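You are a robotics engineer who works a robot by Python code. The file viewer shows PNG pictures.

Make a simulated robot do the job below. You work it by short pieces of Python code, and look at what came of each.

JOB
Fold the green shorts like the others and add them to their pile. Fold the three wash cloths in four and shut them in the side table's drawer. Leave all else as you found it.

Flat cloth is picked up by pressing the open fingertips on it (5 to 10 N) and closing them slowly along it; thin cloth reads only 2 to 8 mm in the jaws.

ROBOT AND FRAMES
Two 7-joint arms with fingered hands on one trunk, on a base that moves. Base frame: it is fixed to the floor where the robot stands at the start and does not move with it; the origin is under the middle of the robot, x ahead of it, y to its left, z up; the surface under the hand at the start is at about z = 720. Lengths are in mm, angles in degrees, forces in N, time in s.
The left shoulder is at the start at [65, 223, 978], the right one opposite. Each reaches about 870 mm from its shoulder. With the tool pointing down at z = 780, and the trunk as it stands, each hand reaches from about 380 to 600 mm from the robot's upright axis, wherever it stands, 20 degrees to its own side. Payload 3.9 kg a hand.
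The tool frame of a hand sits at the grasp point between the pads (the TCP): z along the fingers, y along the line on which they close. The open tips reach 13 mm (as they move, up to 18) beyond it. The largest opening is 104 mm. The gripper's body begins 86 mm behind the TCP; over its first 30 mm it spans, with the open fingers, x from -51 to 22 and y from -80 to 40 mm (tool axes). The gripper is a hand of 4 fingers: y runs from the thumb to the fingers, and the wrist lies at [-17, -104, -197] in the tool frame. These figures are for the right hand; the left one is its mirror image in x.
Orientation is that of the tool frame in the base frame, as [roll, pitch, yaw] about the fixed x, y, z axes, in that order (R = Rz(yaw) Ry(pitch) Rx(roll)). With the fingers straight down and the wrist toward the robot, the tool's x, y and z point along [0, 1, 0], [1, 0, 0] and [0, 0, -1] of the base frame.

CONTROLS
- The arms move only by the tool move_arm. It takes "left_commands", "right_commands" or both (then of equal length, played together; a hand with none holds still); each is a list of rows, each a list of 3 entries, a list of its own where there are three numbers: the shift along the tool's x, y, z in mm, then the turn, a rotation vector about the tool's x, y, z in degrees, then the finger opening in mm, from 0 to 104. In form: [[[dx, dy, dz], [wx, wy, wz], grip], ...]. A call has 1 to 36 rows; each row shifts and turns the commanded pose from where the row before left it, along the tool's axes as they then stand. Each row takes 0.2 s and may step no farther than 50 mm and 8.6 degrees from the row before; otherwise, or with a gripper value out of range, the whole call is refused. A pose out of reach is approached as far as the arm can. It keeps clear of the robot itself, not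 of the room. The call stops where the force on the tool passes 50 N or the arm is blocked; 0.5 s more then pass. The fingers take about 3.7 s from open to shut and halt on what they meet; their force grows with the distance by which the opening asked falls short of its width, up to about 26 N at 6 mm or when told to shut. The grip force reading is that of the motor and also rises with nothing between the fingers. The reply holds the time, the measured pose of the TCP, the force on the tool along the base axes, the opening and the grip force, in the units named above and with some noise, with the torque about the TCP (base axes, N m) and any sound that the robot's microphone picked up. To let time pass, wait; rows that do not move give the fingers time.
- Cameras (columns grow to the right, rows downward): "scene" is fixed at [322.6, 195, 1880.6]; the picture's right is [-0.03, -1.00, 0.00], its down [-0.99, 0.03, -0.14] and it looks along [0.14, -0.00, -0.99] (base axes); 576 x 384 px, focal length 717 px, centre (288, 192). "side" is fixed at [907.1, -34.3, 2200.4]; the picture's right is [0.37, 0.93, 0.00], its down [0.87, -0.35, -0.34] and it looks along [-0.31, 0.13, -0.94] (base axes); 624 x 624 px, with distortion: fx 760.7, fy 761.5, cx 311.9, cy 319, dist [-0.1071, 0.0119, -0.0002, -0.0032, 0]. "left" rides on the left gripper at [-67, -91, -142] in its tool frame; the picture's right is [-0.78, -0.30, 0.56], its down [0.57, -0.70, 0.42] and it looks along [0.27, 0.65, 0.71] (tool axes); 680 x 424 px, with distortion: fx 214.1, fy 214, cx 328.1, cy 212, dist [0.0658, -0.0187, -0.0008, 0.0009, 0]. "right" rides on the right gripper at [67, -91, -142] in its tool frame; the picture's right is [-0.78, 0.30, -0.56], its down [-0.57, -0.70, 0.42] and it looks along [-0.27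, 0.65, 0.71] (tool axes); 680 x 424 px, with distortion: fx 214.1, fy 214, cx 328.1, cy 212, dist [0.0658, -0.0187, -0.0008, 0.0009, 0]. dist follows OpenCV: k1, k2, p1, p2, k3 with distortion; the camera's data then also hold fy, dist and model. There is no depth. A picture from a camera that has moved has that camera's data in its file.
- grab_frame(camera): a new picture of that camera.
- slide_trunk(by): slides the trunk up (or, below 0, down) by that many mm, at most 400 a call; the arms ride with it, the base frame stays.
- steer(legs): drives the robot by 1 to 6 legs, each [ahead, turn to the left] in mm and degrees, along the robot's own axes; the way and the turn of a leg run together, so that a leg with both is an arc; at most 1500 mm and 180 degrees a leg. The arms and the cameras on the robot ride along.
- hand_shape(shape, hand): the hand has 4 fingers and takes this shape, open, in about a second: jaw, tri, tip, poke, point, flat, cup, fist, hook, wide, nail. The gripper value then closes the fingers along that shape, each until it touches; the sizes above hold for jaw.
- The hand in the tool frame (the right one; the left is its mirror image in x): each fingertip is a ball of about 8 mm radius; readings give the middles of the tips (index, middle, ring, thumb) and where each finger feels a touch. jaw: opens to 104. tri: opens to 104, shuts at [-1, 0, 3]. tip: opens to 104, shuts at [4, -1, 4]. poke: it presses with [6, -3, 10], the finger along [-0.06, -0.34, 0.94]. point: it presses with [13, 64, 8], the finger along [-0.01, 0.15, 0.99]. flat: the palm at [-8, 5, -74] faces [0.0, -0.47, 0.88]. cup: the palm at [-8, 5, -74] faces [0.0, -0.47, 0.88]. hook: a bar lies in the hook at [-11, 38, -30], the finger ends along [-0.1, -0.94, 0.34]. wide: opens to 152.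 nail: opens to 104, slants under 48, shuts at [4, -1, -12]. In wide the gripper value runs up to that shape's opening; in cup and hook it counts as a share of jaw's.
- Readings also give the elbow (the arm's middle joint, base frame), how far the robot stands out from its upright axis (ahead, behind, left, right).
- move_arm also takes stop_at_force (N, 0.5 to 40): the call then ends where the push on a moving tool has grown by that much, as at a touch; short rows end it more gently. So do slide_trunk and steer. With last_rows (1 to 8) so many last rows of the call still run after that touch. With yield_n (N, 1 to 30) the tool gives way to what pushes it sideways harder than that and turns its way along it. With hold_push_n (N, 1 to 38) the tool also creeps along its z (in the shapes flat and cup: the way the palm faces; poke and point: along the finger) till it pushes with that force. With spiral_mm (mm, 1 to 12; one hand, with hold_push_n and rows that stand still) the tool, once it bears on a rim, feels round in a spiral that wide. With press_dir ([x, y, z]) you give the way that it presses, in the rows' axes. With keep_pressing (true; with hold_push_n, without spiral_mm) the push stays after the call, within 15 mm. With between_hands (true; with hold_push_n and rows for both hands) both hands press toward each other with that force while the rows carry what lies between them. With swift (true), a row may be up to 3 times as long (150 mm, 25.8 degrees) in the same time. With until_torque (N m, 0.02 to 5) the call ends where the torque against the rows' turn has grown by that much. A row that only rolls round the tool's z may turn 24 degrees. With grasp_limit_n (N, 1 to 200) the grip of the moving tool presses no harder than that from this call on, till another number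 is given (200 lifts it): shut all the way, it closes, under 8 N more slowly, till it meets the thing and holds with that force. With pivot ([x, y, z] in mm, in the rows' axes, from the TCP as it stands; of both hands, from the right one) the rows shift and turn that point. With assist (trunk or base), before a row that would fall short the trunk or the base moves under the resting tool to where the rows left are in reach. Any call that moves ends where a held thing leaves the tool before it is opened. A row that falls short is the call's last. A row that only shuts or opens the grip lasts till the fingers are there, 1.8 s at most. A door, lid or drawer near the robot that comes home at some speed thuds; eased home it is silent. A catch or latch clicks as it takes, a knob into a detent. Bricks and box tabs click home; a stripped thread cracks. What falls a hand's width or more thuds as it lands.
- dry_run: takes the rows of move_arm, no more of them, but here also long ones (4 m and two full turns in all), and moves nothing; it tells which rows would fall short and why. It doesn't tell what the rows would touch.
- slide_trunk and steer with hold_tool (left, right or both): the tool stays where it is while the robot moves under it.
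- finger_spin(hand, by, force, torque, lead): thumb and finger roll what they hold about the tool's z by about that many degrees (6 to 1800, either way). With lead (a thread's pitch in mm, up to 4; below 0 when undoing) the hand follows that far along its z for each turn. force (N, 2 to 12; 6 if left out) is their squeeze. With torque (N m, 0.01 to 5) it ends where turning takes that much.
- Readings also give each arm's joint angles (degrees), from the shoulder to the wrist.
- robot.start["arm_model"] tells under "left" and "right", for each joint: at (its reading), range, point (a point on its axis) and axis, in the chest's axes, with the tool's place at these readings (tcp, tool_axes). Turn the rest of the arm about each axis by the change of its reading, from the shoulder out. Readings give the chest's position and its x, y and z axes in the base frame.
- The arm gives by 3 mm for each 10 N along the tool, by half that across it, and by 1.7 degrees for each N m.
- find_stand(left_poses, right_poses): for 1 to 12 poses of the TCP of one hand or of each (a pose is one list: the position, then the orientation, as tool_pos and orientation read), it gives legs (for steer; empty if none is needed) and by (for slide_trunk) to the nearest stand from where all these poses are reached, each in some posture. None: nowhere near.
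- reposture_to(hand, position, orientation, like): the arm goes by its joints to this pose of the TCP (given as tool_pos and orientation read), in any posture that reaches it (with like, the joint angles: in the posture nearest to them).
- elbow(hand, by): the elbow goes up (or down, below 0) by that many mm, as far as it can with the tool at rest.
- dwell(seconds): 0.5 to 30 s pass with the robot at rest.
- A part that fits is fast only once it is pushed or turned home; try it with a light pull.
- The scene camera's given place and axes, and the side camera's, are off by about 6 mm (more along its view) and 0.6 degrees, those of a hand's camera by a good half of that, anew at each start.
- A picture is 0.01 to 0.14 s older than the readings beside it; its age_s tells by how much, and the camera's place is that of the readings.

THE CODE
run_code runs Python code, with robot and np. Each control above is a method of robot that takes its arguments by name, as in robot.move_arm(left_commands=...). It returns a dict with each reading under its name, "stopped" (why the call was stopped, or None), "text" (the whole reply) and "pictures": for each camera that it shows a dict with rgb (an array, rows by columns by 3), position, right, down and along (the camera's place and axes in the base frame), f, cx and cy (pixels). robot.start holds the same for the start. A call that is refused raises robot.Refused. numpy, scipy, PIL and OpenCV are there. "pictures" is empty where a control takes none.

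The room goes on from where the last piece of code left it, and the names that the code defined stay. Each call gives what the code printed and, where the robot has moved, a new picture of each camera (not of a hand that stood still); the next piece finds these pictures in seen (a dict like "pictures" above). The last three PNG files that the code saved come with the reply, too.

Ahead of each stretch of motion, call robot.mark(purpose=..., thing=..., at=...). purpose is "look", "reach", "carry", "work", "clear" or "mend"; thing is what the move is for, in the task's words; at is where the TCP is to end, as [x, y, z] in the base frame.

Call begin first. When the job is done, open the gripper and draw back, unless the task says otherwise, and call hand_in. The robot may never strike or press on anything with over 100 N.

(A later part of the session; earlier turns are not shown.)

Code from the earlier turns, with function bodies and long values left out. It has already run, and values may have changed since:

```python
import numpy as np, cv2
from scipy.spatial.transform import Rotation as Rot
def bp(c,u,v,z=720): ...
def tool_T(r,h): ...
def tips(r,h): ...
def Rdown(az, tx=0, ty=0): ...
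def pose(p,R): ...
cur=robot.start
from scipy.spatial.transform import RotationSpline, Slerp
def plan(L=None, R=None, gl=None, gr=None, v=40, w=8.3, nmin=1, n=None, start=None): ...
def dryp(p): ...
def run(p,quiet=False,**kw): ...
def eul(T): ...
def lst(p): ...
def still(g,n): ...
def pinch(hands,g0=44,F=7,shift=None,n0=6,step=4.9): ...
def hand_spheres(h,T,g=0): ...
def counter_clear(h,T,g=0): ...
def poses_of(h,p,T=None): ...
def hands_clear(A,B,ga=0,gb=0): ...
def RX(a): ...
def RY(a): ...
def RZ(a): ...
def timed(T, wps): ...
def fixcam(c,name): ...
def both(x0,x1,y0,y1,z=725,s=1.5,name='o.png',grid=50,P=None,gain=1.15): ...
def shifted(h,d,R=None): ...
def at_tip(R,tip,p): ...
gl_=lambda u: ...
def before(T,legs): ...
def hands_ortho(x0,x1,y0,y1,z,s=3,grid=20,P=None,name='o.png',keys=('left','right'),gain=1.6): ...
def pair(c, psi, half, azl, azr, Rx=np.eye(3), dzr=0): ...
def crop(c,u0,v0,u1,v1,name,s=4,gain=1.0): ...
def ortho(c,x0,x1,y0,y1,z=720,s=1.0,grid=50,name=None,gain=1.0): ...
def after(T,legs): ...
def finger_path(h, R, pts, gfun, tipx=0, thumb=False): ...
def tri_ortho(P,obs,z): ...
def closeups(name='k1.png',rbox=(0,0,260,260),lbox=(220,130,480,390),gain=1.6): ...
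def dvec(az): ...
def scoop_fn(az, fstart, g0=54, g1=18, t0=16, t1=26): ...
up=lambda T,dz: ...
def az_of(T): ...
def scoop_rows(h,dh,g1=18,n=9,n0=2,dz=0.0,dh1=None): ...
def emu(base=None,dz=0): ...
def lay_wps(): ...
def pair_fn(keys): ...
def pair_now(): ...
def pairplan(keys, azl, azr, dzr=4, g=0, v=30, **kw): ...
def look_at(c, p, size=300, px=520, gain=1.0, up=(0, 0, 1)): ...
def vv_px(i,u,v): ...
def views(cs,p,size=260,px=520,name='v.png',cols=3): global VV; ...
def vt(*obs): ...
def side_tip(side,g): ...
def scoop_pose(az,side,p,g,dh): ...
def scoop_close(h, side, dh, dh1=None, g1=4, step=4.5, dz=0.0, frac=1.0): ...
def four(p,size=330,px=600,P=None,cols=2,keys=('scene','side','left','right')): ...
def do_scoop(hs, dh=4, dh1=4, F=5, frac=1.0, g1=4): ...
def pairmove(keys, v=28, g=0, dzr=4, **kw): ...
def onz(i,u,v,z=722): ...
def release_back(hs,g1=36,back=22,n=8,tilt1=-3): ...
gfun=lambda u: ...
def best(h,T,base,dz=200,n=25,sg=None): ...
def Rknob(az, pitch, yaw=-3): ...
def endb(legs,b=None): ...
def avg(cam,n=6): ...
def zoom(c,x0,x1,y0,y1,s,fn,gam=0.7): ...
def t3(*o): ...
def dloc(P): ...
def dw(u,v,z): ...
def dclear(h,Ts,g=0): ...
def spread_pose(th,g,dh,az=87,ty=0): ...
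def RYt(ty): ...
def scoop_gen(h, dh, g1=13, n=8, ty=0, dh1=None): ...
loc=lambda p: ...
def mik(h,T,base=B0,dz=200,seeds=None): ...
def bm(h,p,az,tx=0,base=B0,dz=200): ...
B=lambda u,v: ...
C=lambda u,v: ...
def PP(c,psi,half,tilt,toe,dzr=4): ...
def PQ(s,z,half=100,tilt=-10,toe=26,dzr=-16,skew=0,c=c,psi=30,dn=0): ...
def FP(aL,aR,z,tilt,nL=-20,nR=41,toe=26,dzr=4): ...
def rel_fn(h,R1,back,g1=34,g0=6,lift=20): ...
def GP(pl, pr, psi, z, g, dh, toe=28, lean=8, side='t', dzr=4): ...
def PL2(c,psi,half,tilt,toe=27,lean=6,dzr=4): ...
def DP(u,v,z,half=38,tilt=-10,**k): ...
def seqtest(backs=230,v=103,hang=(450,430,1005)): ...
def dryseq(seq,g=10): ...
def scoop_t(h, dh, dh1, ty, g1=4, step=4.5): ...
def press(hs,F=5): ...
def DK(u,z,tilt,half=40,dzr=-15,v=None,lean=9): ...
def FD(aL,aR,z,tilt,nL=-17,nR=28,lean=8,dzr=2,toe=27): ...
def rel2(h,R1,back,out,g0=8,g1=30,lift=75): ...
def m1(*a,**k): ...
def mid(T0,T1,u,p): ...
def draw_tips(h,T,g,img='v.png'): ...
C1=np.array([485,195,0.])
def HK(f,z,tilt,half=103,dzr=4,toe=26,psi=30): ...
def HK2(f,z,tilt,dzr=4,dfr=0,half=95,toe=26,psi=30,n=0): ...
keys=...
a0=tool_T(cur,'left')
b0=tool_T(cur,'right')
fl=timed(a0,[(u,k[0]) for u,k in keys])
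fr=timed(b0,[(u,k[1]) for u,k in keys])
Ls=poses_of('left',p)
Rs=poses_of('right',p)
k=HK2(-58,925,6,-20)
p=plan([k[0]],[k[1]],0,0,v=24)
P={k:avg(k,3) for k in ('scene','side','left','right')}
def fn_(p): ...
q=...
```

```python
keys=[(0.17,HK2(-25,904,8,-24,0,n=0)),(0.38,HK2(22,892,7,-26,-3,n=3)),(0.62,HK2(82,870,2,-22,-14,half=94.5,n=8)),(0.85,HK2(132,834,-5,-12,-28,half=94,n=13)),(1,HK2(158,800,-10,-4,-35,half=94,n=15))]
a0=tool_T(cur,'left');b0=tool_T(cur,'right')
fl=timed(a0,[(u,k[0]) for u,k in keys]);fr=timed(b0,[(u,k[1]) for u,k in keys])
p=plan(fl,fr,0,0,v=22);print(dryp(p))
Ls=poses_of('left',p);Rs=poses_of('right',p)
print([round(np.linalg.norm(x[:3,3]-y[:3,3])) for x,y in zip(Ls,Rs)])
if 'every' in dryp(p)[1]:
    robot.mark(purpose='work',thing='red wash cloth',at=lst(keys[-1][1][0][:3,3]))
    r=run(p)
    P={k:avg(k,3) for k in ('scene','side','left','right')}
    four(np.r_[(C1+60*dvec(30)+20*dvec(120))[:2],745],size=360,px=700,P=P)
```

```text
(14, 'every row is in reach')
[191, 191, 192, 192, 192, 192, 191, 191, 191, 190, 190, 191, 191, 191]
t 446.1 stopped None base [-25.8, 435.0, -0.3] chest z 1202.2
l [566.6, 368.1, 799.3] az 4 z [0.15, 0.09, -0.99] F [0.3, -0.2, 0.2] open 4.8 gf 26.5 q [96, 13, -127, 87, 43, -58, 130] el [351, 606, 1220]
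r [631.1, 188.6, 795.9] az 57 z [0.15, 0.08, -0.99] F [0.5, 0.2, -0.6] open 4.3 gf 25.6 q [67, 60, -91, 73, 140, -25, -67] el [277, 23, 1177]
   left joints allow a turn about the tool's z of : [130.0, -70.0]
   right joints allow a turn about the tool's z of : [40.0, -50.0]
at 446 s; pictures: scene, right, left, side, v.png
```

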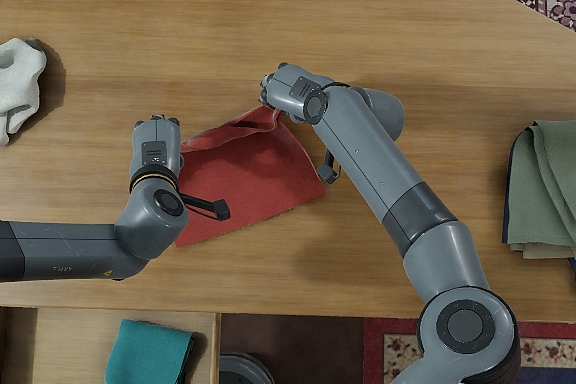

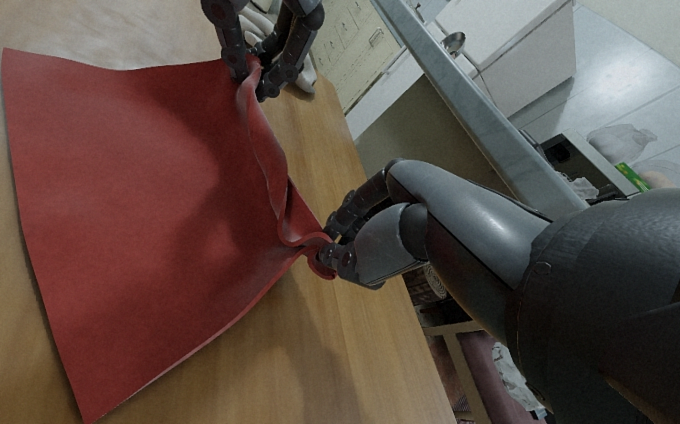

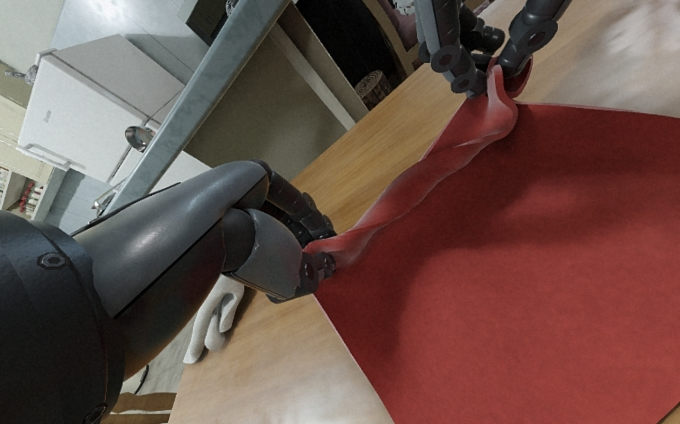

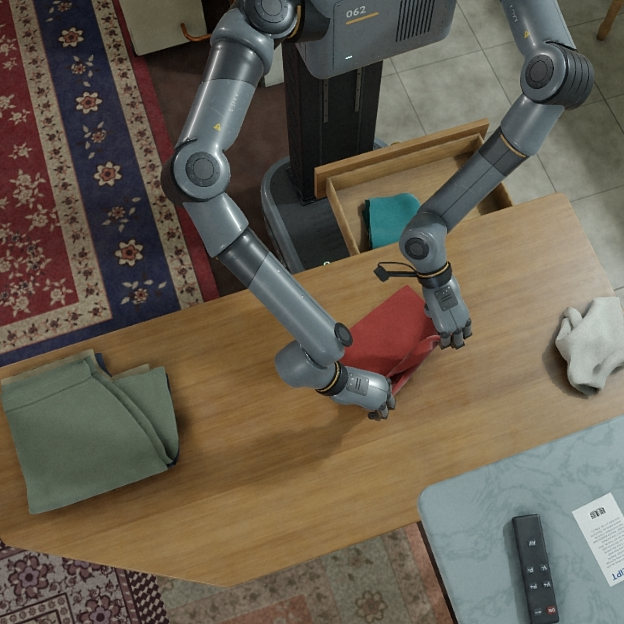

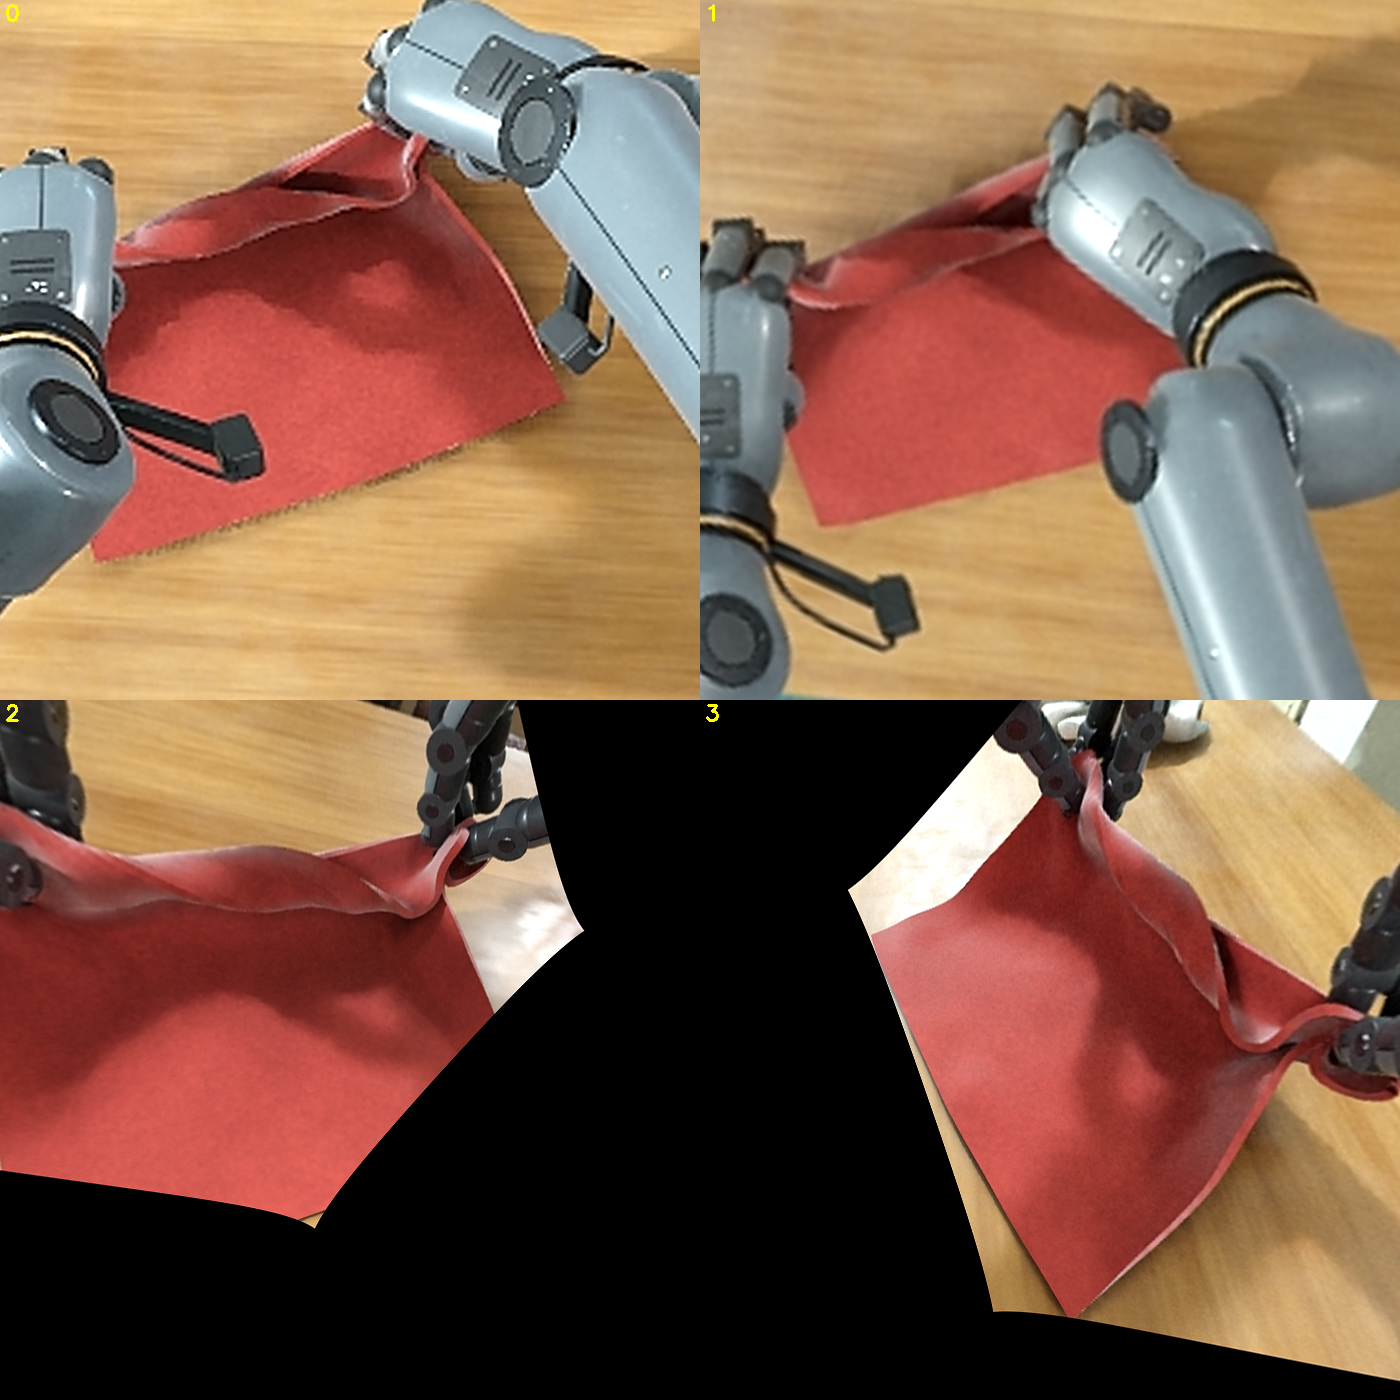

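```python
cL=onz(0,98,562,724);cR=onz(0,563,401,724);print(cL,cR,np.linalg.norm(cL-cR))
print('side',onz(1,820,526,724),'right cam',onz(3,872,936,727),onz(3,1073,1320,727))
N=(cL-cR)/np.linalg.norm(cL-cR);F=np.array([N[1],-N[0],0]);psi=np.degrees(np.arctan2(F[1],F[0]));print(psi)
def loc(p): d=np.array(p)-cL;return np.round([d@F,d@N,p[2]])
for h in ('left','right'): print(h,loc(tool_T(cur,h)[:3,3]))
for nm,q in [('Redge',vt((0,492,252),(3,1240,1135))),('Redge2',vt((0,525,305),(3,1195,1205))),('Redge3',vt((0,428,175),(3,1290,1055),(2,447,897))),('U',vt((2,410,917),(3,1255,1050))),('tip',vt((2,485,852),(3,1395,1090))),('top',vt((2,468,820),(3,1345,1008))),('Dtop',vt((3,1090,752),(2,0,805))),('flap',vt((0,250,243),(2,215,908))),('L kink',vt((3,955,897),(1,790,440)))]:
    print(nm,loc(q[0]),q[1])
```

```text
[420.1 373.8 724. ] [502.9 132.3 724. ] 255.30103400085758
side [417.9 372.4 724. ] right cam [428.4 368.2 727. ] [511.8 127.3 727. ]
18.940327068226118
left [137. -53. 799.]
right [ 139. -244.  796.]
Redge [  72. -242.  805.] [2.5 2.5]
Redge2 [  38. -247.  827.] [4. 4.]
Redge3 [ 123. -227.  780.] [3.  5.3 5.5]
U [ 128. -217.  761.] [5.8 5.8]
tip [ 142. -260.  785.] [2.8 2.8]
top [ 135. -230.  809.] [0.2 0.2]
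Dtop [143. -54. 820.] [3.9 3.9]
flap [ 122. -119.  782.] [9.6 9.6]
L kink [ 59. -14. 744.] [9.2 9.2]
at 446 s; pictures: none, as the robot has not moved
```

```python
def FK(aL,nL,zL,aR,nR,zR,tilt,dpsi=3,toe=26):
    a,b=PP((0,0,0),psi+dpsi,0,tilt,toe)
    a[:3,3]=np.r_[(cL+aL*F+nL*N)[:2],zL];b[:3,3]=np.r_[(cL+aR*F+nR*N)[:2],zR];return a,b
keys=[(0.3,FK(98,-40,803,104,-231,797,-14,8)),(0.62,FK(52,-29,788,62,-220,782,-19,5)),(0.86,FK(20,-25,766,34,-216,764,-23)),(1,FK(20,-25,752,35,-216,754,-24))]
a0=tool_T(cur,'left');b0=tool_T(cur,'right')
fl=timed(a0,[(u,k[0]) for u,k in keys]);fr=timed(b0,[(u,k[1]) for u,k in keys])
p=plan(fl,fr,0,0,v=18);print(dryp(p))
Ls=poses_of('left',p);Rs=poses_of('right',p)
print([round(np.linalg.norm(x[:3,3]-y[:3,3])) for x,y in zip(Ls,Rs)])
if 'every' in dryp(p)[1]:
    robot.mark(purpose='work',thing='red wash cloth',at=lst(keys[-1][1][0][:3,3]))
    r=run(p)
    P={k:avg(k,3) for k in ('scene','side','left','right')}
    four(cL+50*F-127*N+[0,0,15],size=340,px=700,P=P)
```

```text
(13, 'every row is in reach')
[191, 191, 191, 191, 191, 191, 191, 191, 191, 192, 192, 192, 192]
t 449.3 stopped None base [-25.8, 435.0, -0.3] chest z 1205.5
l [446.8, 356.9, 752.3] az -6 z [0.37, 0.15, -0.92] F [1.0, -0.4, 0.5] open 4.6 gf 26.1 q [73, 11, -122, 94, 11, -87, 129] el [331, 631, 1107]
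r [523.2, 180.3, 754.7] az 50 z [0.38, 0.15, -0.91] F [0.2, -0.4, 1.7] open 4.3 gf 25.5 q [30, 73, -63, 100, 136, -3, -81] el [156, -47, 1127]
   left joints allow a turn about the tool's z of : [190.0, -80.0]
   right joints allow a turn about the tool's z of : [50.0, -270.0]
at 449 s; pictures: scene, right, left, side, v.png
```

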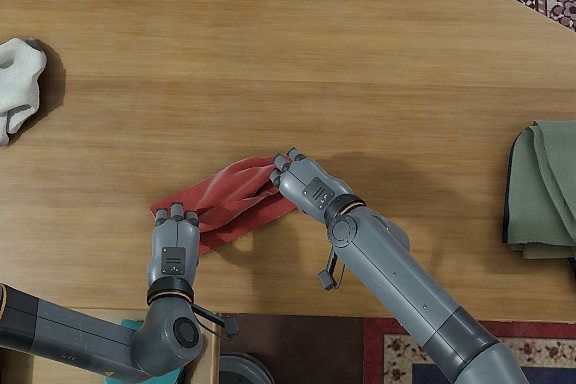

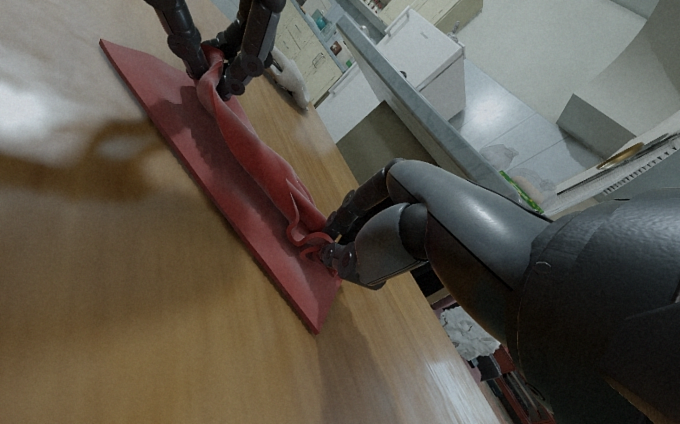

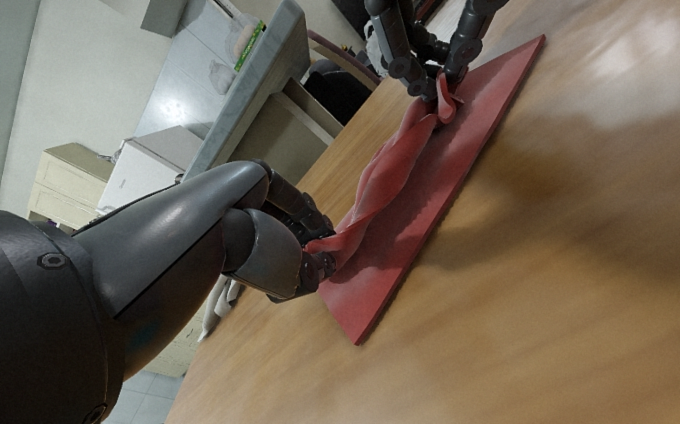

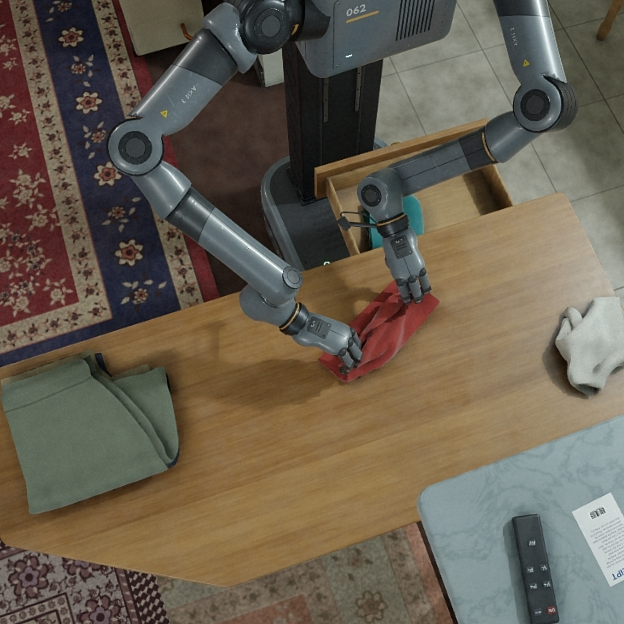

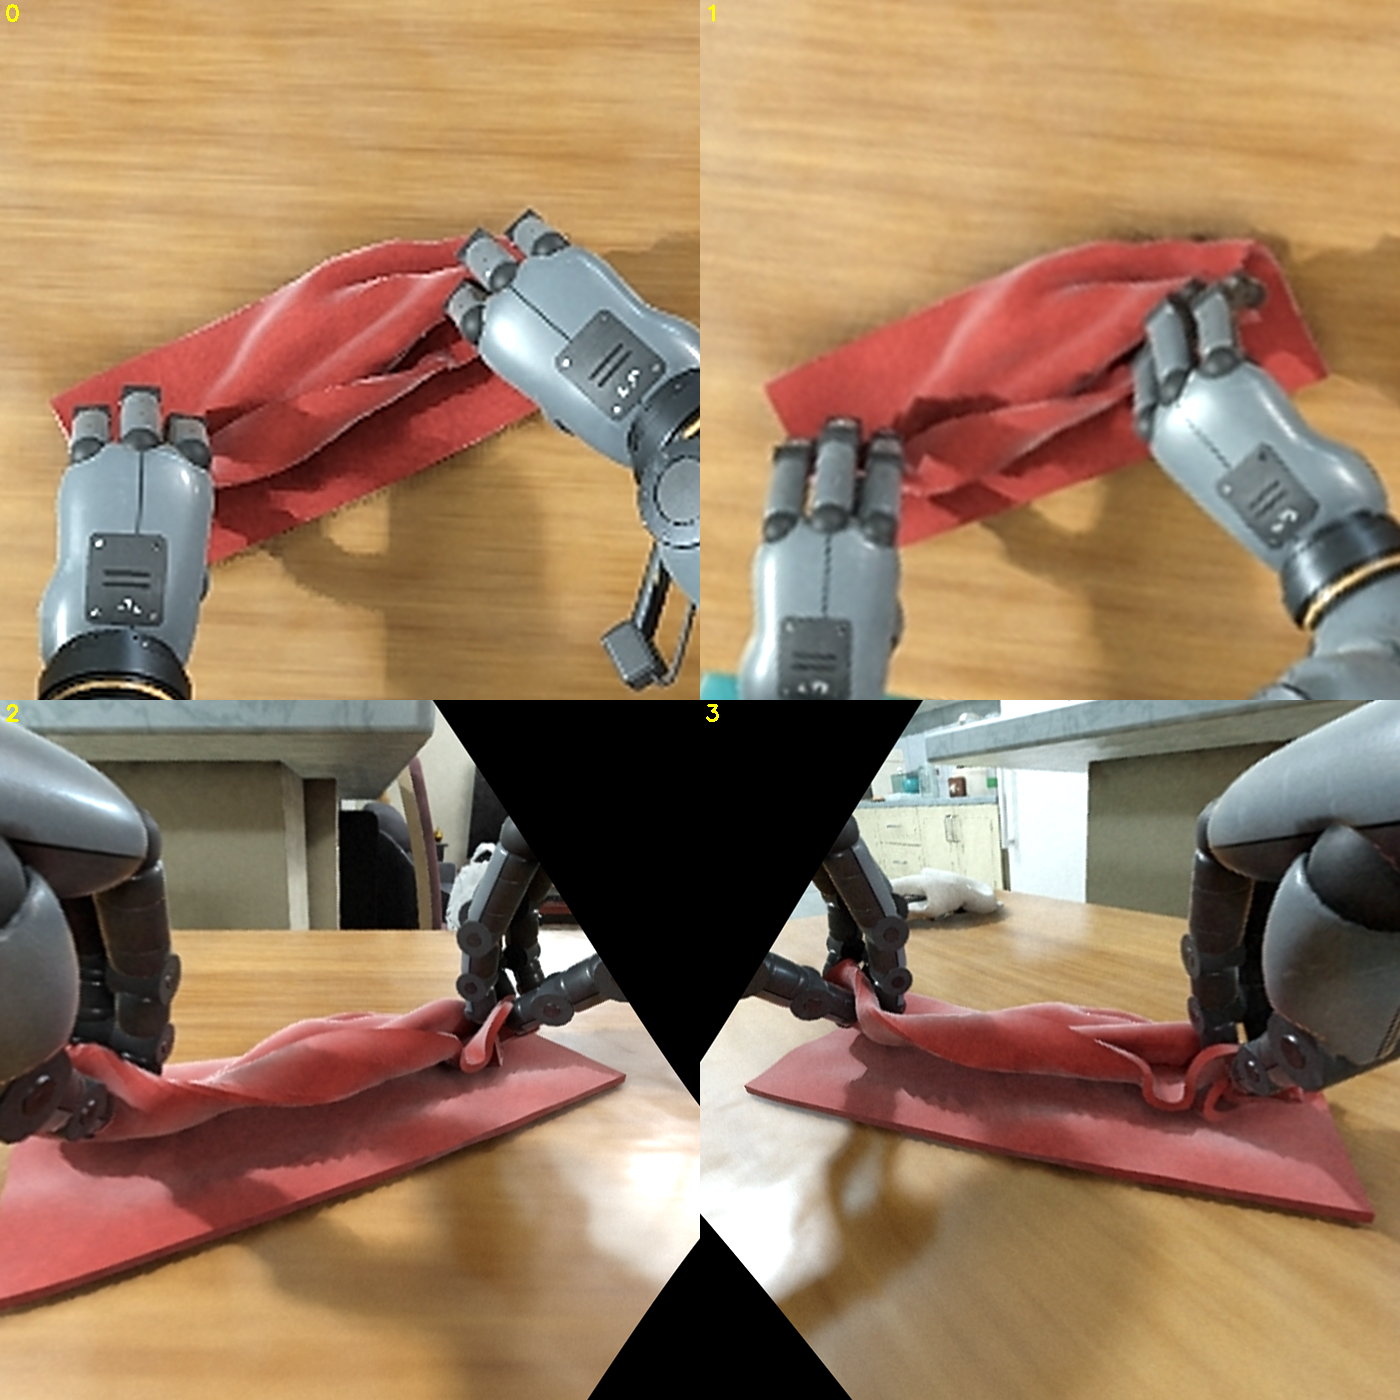

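```python
def rp(cam,u,v,z): return bp(fixcam(P[cam],cam),u,v,z)
print('LL: left cam',loc(rp('left',357,345,722)),'right cam',loc(rp('right',100,41,725)),loc(t3((P['left'],357,345),(P['right'],100,41))[0]))
print('LR: left cam',loc(rp('left',546,36,722)),'right cam',loc(rp('right',317,335,725)),'side',loc(onz(1,1327,378,722)),loc(t3((P['left'],546,36),(P['right'],317,335))[0]))
print('edge scene',loc(onz(0,210,563,722)),loc(onz(0,540,412,722)))
print('fold L',loc(vt((0,52,402),(1,766,386))[0]),'fold R',loc(onz(1,1250,242,745)),'mid',loc(vt((0,390,240),(1,1105,243))[0]),loc(onz(0,300,275,735)))
print('flap',loc(onz(0,270,478,750)),loc(onz(0,350,410,750)),loc(onz(0,450,368,755)))
for h in ('left','right'): print(h,loc(tool_T(cur,h)[:3,3]),[loc(t) for t in tips(cur,h)])
four(tool_T(cur,'right')[:3,3]-[0,0,10],size=130,px=600,P=P,keys=('side','left','right'),cols=3)
```

```text
LL: left cam [-29.   7. 722.] right cam [-19.   0. 725.] [-17.  12. 716.]
LR: left cam [   0. -256.  722.] right cam [   9. -259.  725.] side [  -4. -249.  722.] [   4. -258.  724.]
edge scene [-24. -28. 722.] [  -7. -205.  722.]
fold L [ 73.  17. 743.] fold R [  75. -239.  745.] mid [  94. -166.  733.] [  94. -116.  735.]
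flap [  2. -71. 750.] [  21. -118.  750.] [  23. -169.  755.]
left [ 20. -25. 752.] [array([ 30., -37., 751.]), array([ 37., -19., 754.]), array([ 35.,   1., 759.]), array([ 16., -21., 751.])]
right [  35. -216.  755.] [array([  44., -203.,  754.]), array([  51., -220.,  756.]), array([  52., -241.,  761.]), array([  30., -217.,  753.])]
at 449 s; pictures: v.png
```

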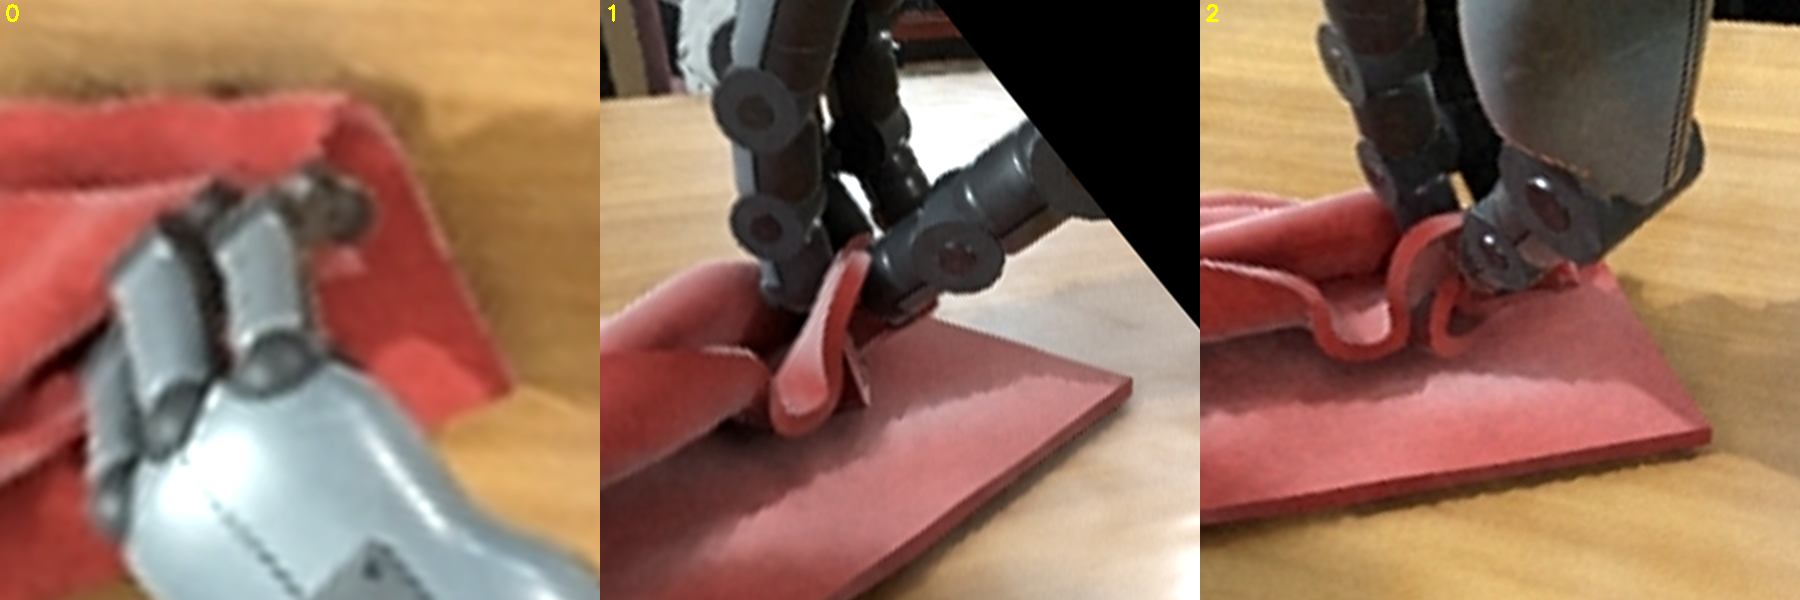

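```python
k1=FK(6,-22,760,35,-214,753,-24,dpsi=6);k2=FK(-8,-21,754,35,-212,753,-24,dpsi=9)
a0=tool_T(cur,'left');b0=tool_T(cur,'right')
k1=(k1[0],pose(k1[1][:3,3],b0[:3,:3]));k2=(k2[0],pose(k2[1][:3,3],b0[:3,:3]))
p=plan(timed(a0,[(0.5,k1[0]),(1,k2[0])]),timed(b0,[(0.5,k1[1]),(1,k2[1])]),0,0,v=10);print(dryp(p),np.linalg.norm(k2[0][:3,3]-k2[1][:3,3]))
robot.mark(purpose='work',thing='red wash cloth',at=lst(k2[0][:3,3]))
r=run(p)
P={k:avg(k,3) for k in ('scene','side','left','right')}
four(cL+35*F-120*N+[0,0,15],size=340,px=700,P=P)
```

```text
(4, 'every row is in reach') 195.78304318811686
t 450.5 stopped None base [-25.8, 435.0, -0.3] chest z 1204.8
l [419.9, 351.2, 753.7] az -0 z [0.36, 0.19, -0.91] F [2.4, -1.8, 0.5] open 4.6 gf 25.8 q [67, 9, -118, 94, 11, -96, 127] el [317, 626, 1078]
r [521.8, 184.8, 752.6] az 50 z [0.38, 0.16, -0.91] F [-0.8, 1.1, 0.9] open 4.3 gf 25.9 q [30, 73, -64, 100, 136, -2, -81] el [158, -46, 1127]
   left joints allow a turn about the tool's z of : [160.0, -60.0]
   right joints allow a turn about the tool's z of : [50.0, -270.0]
at 451 s; pictures: scene, right, left, side, v.png
```

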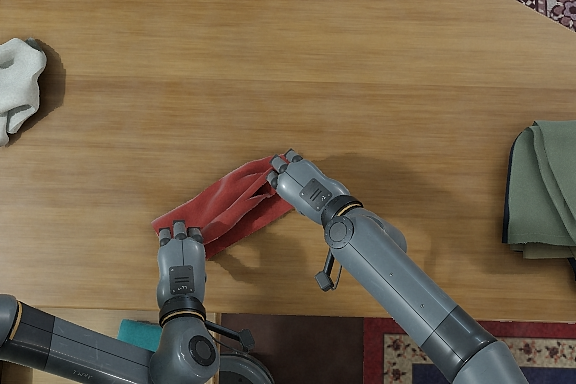

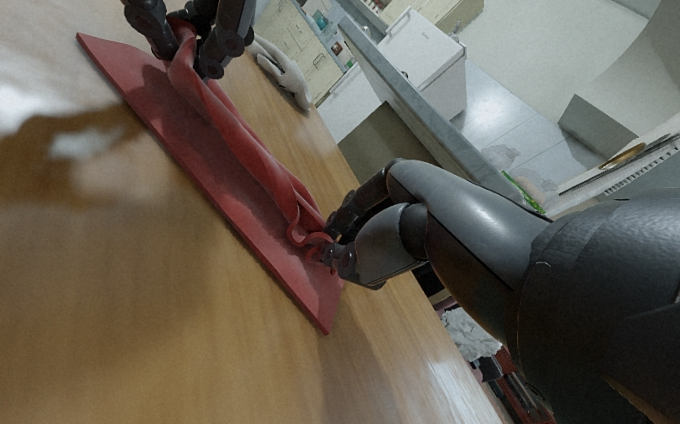

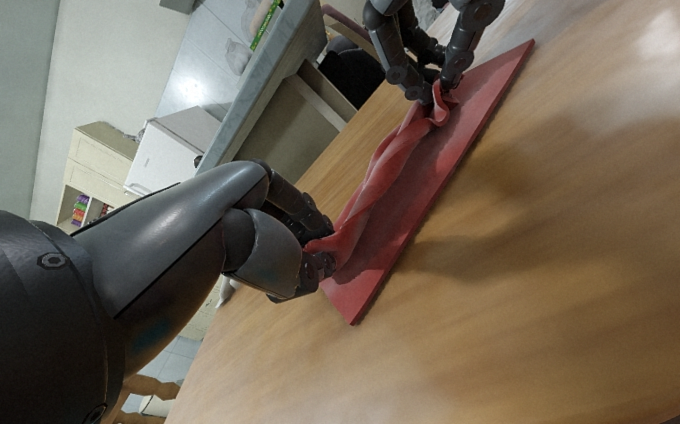

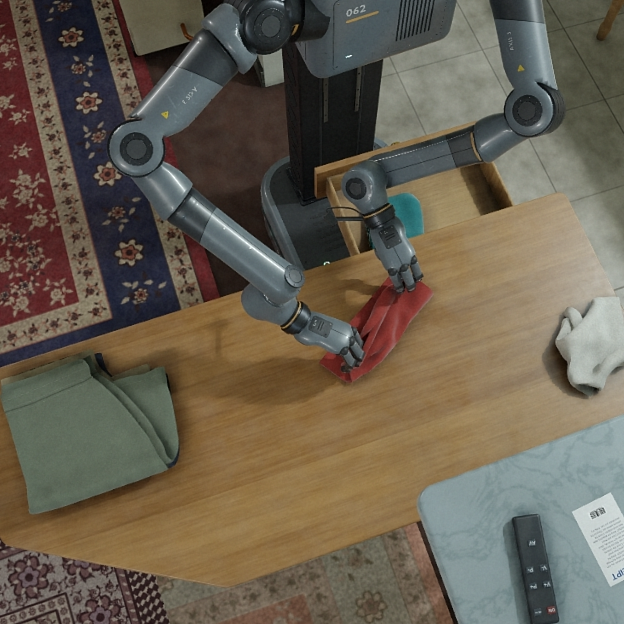

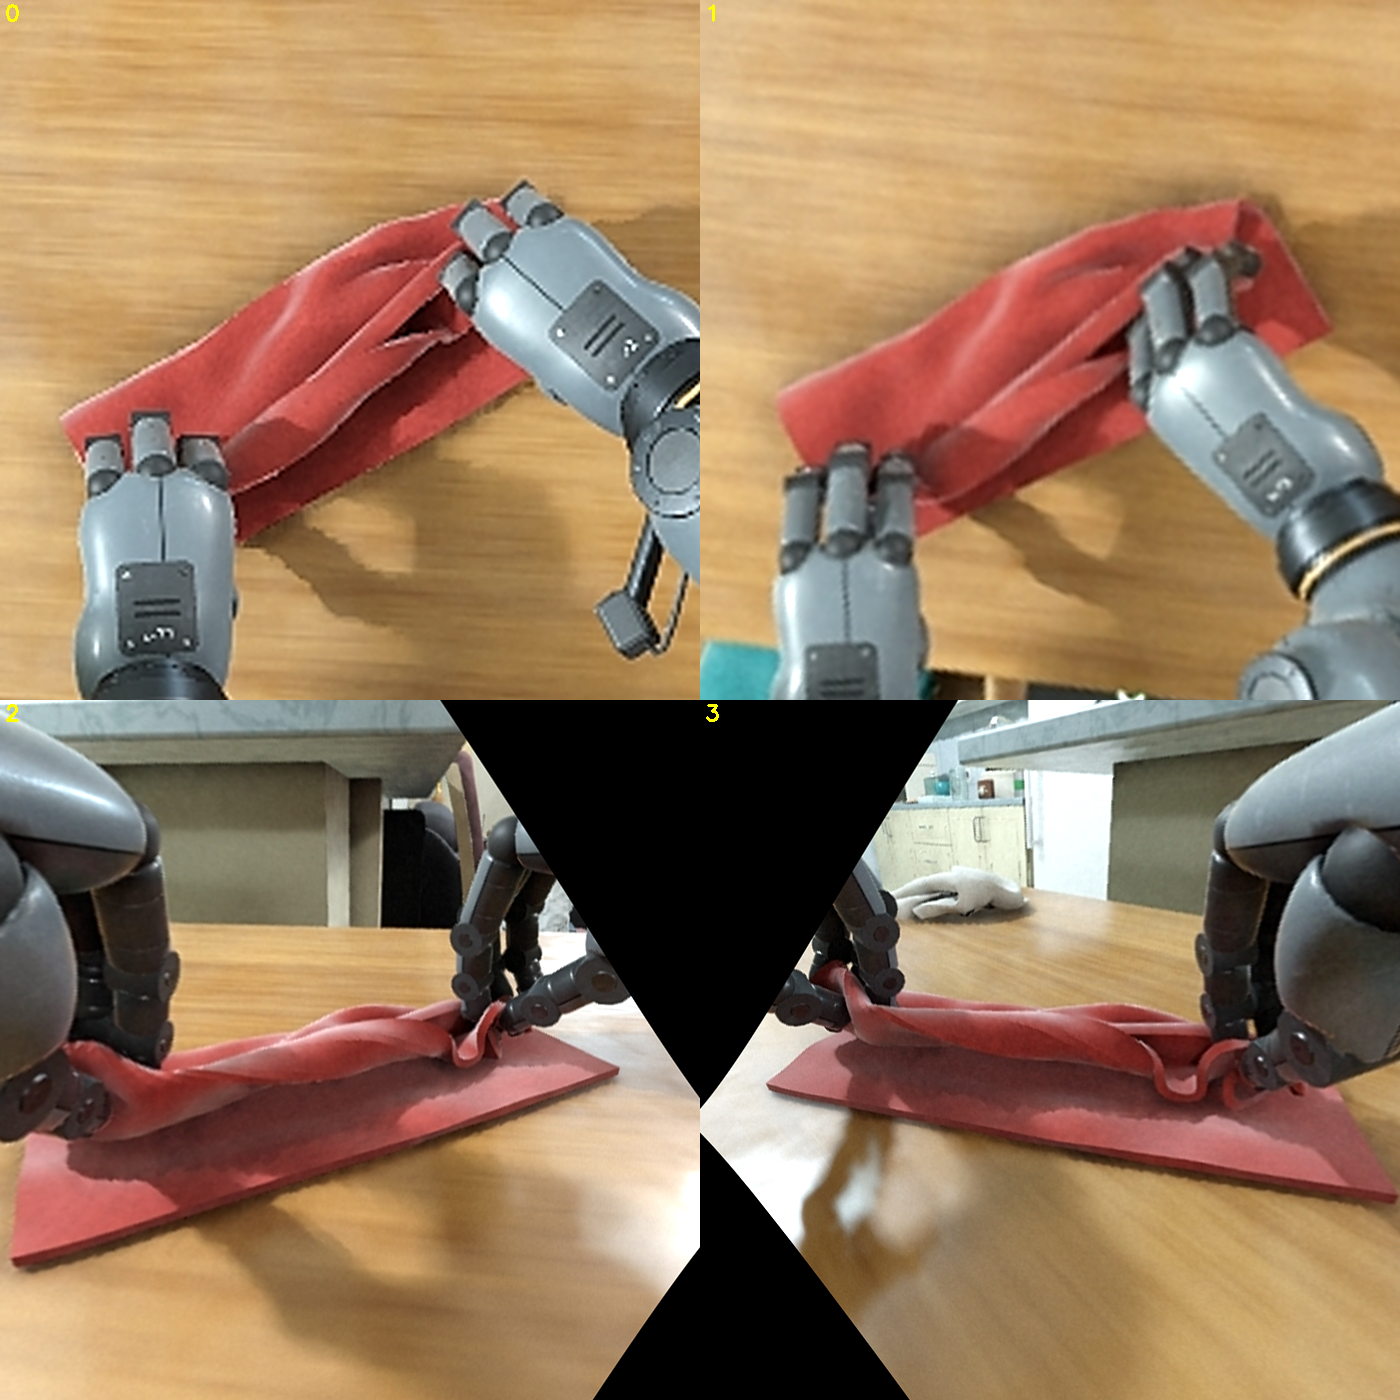

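```python
LL=rp('left',352,326,722);LR=onz(1,1333,330,722)
print('LL',loc(LL),loc(rp('right',77,36,725)),'LR',loc(rp('left',535,41,722)),loc(rp('right',329,336,725)),loc(LR))
e1=onz(0,243,540,722);e2=onz(0,535,380,722);print(loc(e1),loc(e2))
d=(e1-e2)/np.linalg.norm(e1-e2);Fp=np.array([d[1],-d[0],0]);print('heading',np.degrees(np.arctan2(Fp[1],Fp[0])))
def loc2(p): q=np.array(p)-LL;return np.round([q@Fp,q@d,p[2]])
print('e',loc2(e1),loc2(e2),'LR',loc2(LR),loc2(rp('right',329,336,725)))
print('fold L',loc2(vt((0,60,417),(1,777,397))[0]),'fold R',loc2(onz(1,1245,200,745)),'mid',loc2(onz(0,375,228,737)),loc2(onz(0,205,340,737)))
print('flap',loc2(onz(0,270,478,750)),loc2(onz(0,350,415,750)),loc2(onz(0,450,342,755)))
for h in ('left','right'): print(h,loc2(tool_T(cur,h)[:3,3]),[loc2(t) for t in tips(cur,h)])
```

```text
LL [-44.   4. 722.] [-35.  -4. 725.] LR [   6. -256.  722.] [  18. -262.  725.] [   3. -253.  722.]
[-34. -40. 722.] [  -7. -201.  722.]
heading 28.478982260158812
e [  3. -45. 722.] [   3. -208.  722.] LR [   5. -261.  722.] [  17. -272.  725.]
fold L [ 97.   4. 738.] fold R [  83. -257.  745.] mid [ 105. -175.  737.] [ 97. -75. 737.]
flap [ 20. -72. 750.] [  29. -120.  750.] [  36. -179.  755.]
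left [ 32. -31. 754.] [array([ 42., -43., 752.]), array([ 50., -27., 756.]), array([ 49.,  -6., 761.]), array([ 29., -27., 753.])]
right [  42. -226.  753.] [array([  54., -214.,  752.]), array([  58., -232.,  754.]), array([  55., -253.,  758.]), array([  38., -226.,  751.])]
at 451 s; pictures: none, as the robot has not moved
```

```python
def rel3(h,R1,back,dz=-5,g0=8,g1=30,lift=45):
    T=tool_T(cur,h);f0=T[:3,3]+T[:3,:3]@np.array([0,11,3.7]);S=Slerp([0,0.45,1],Rot.from_matrix([T[:3,:3],R1,R1]))
    gf=lambda u:min(g1,g0+(g1-g0)*u/0.35)
    return finger_path(h,lambda u:S(np.clip(u,0,1)).as_matrix(),[(0,f0),(0.3,f0+back*0.08+[0,0,0]),(0.55,f0+back*0.55+[0,0,dz*0.8]),(0.72,f0+back*0.95+[0,0,dz]),(0.84,f0+back*1.15+[0,0,12]),(1,f0+back*1.2+[0,0,lift])],lambda u:gf(u) if u>0.001 else 6),gf
fl,gl=rel3('left',Rdown(-6,-10),-Fp*32+d*18,dz=-6)
fr,gr=rel3('right',Rdown(60,-10),-Fp*34-d*24,dz=-3)
p=plan(fl,fr,gl,gr,n=12);print(dryp(p),[round(r[2]) for r in p['left_commands']])
print(max(np.linalg.norm(r[1]) for h in p for r in p[h]))
for h in ('left','right'):
    print([round((T[:3,3]+T[:3,:3]@side_tip('t',r[2]))[2]) for T,r in zip(poses_of(h,p),p[h+'_commands'])])
if 'every' in dryp(p)[1]:
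    robot.mark(purpose='clear',thing='red wash cloth',at=lst(poses_of('left',p)[-1][:3,3]))
    r=run(p)
    P={k:avg(k,3) for k in ('scene','side','left','right')}
    four(LL+50*Fp-127*d+[0,0,10],size=340,px=700,P=P)
```

```text
(12, 'every row is in reach') [11, 15, 21, 27, 30, 30, 30, 30, 30, 30, 30, 30]
4.2516599822898815
[746, 746, 745, 745, 745, 744, 742, 742, 749, 767, 783, 793]
[745, 744, 744, 744, 745, 745, 744, 744, 750, 765, 781, 792]
t 453.3 stopped None base [-25.8, 435.0, -0.3] chest z 1204.4
l [364.1, 355.6, 799.5] az -6 z [0.17, -0.01, -0.99] F [0.3, 0.2, -0.1] open 29.1 gf 0.1 q [70, 24, -114, 117, 10, -88, 127] el [333, 691, 1115]
r [496.3, 129.0, 797.2] az 60 z [0.09, 0.15, -0.98] F [0.5, 0.2, -0.6] open 29.1 gf 0.1 q [42, 82, -69, 97, 136, -30, -73] el [165, -55, 1182]
   left joints allow a turn about the tool's z of : [230.0, -60.0]
   right joints allow a turn about the tool's z of : [20.0, -150.0]
at 453 s; pictures: scene, right, left, side, v.png
```

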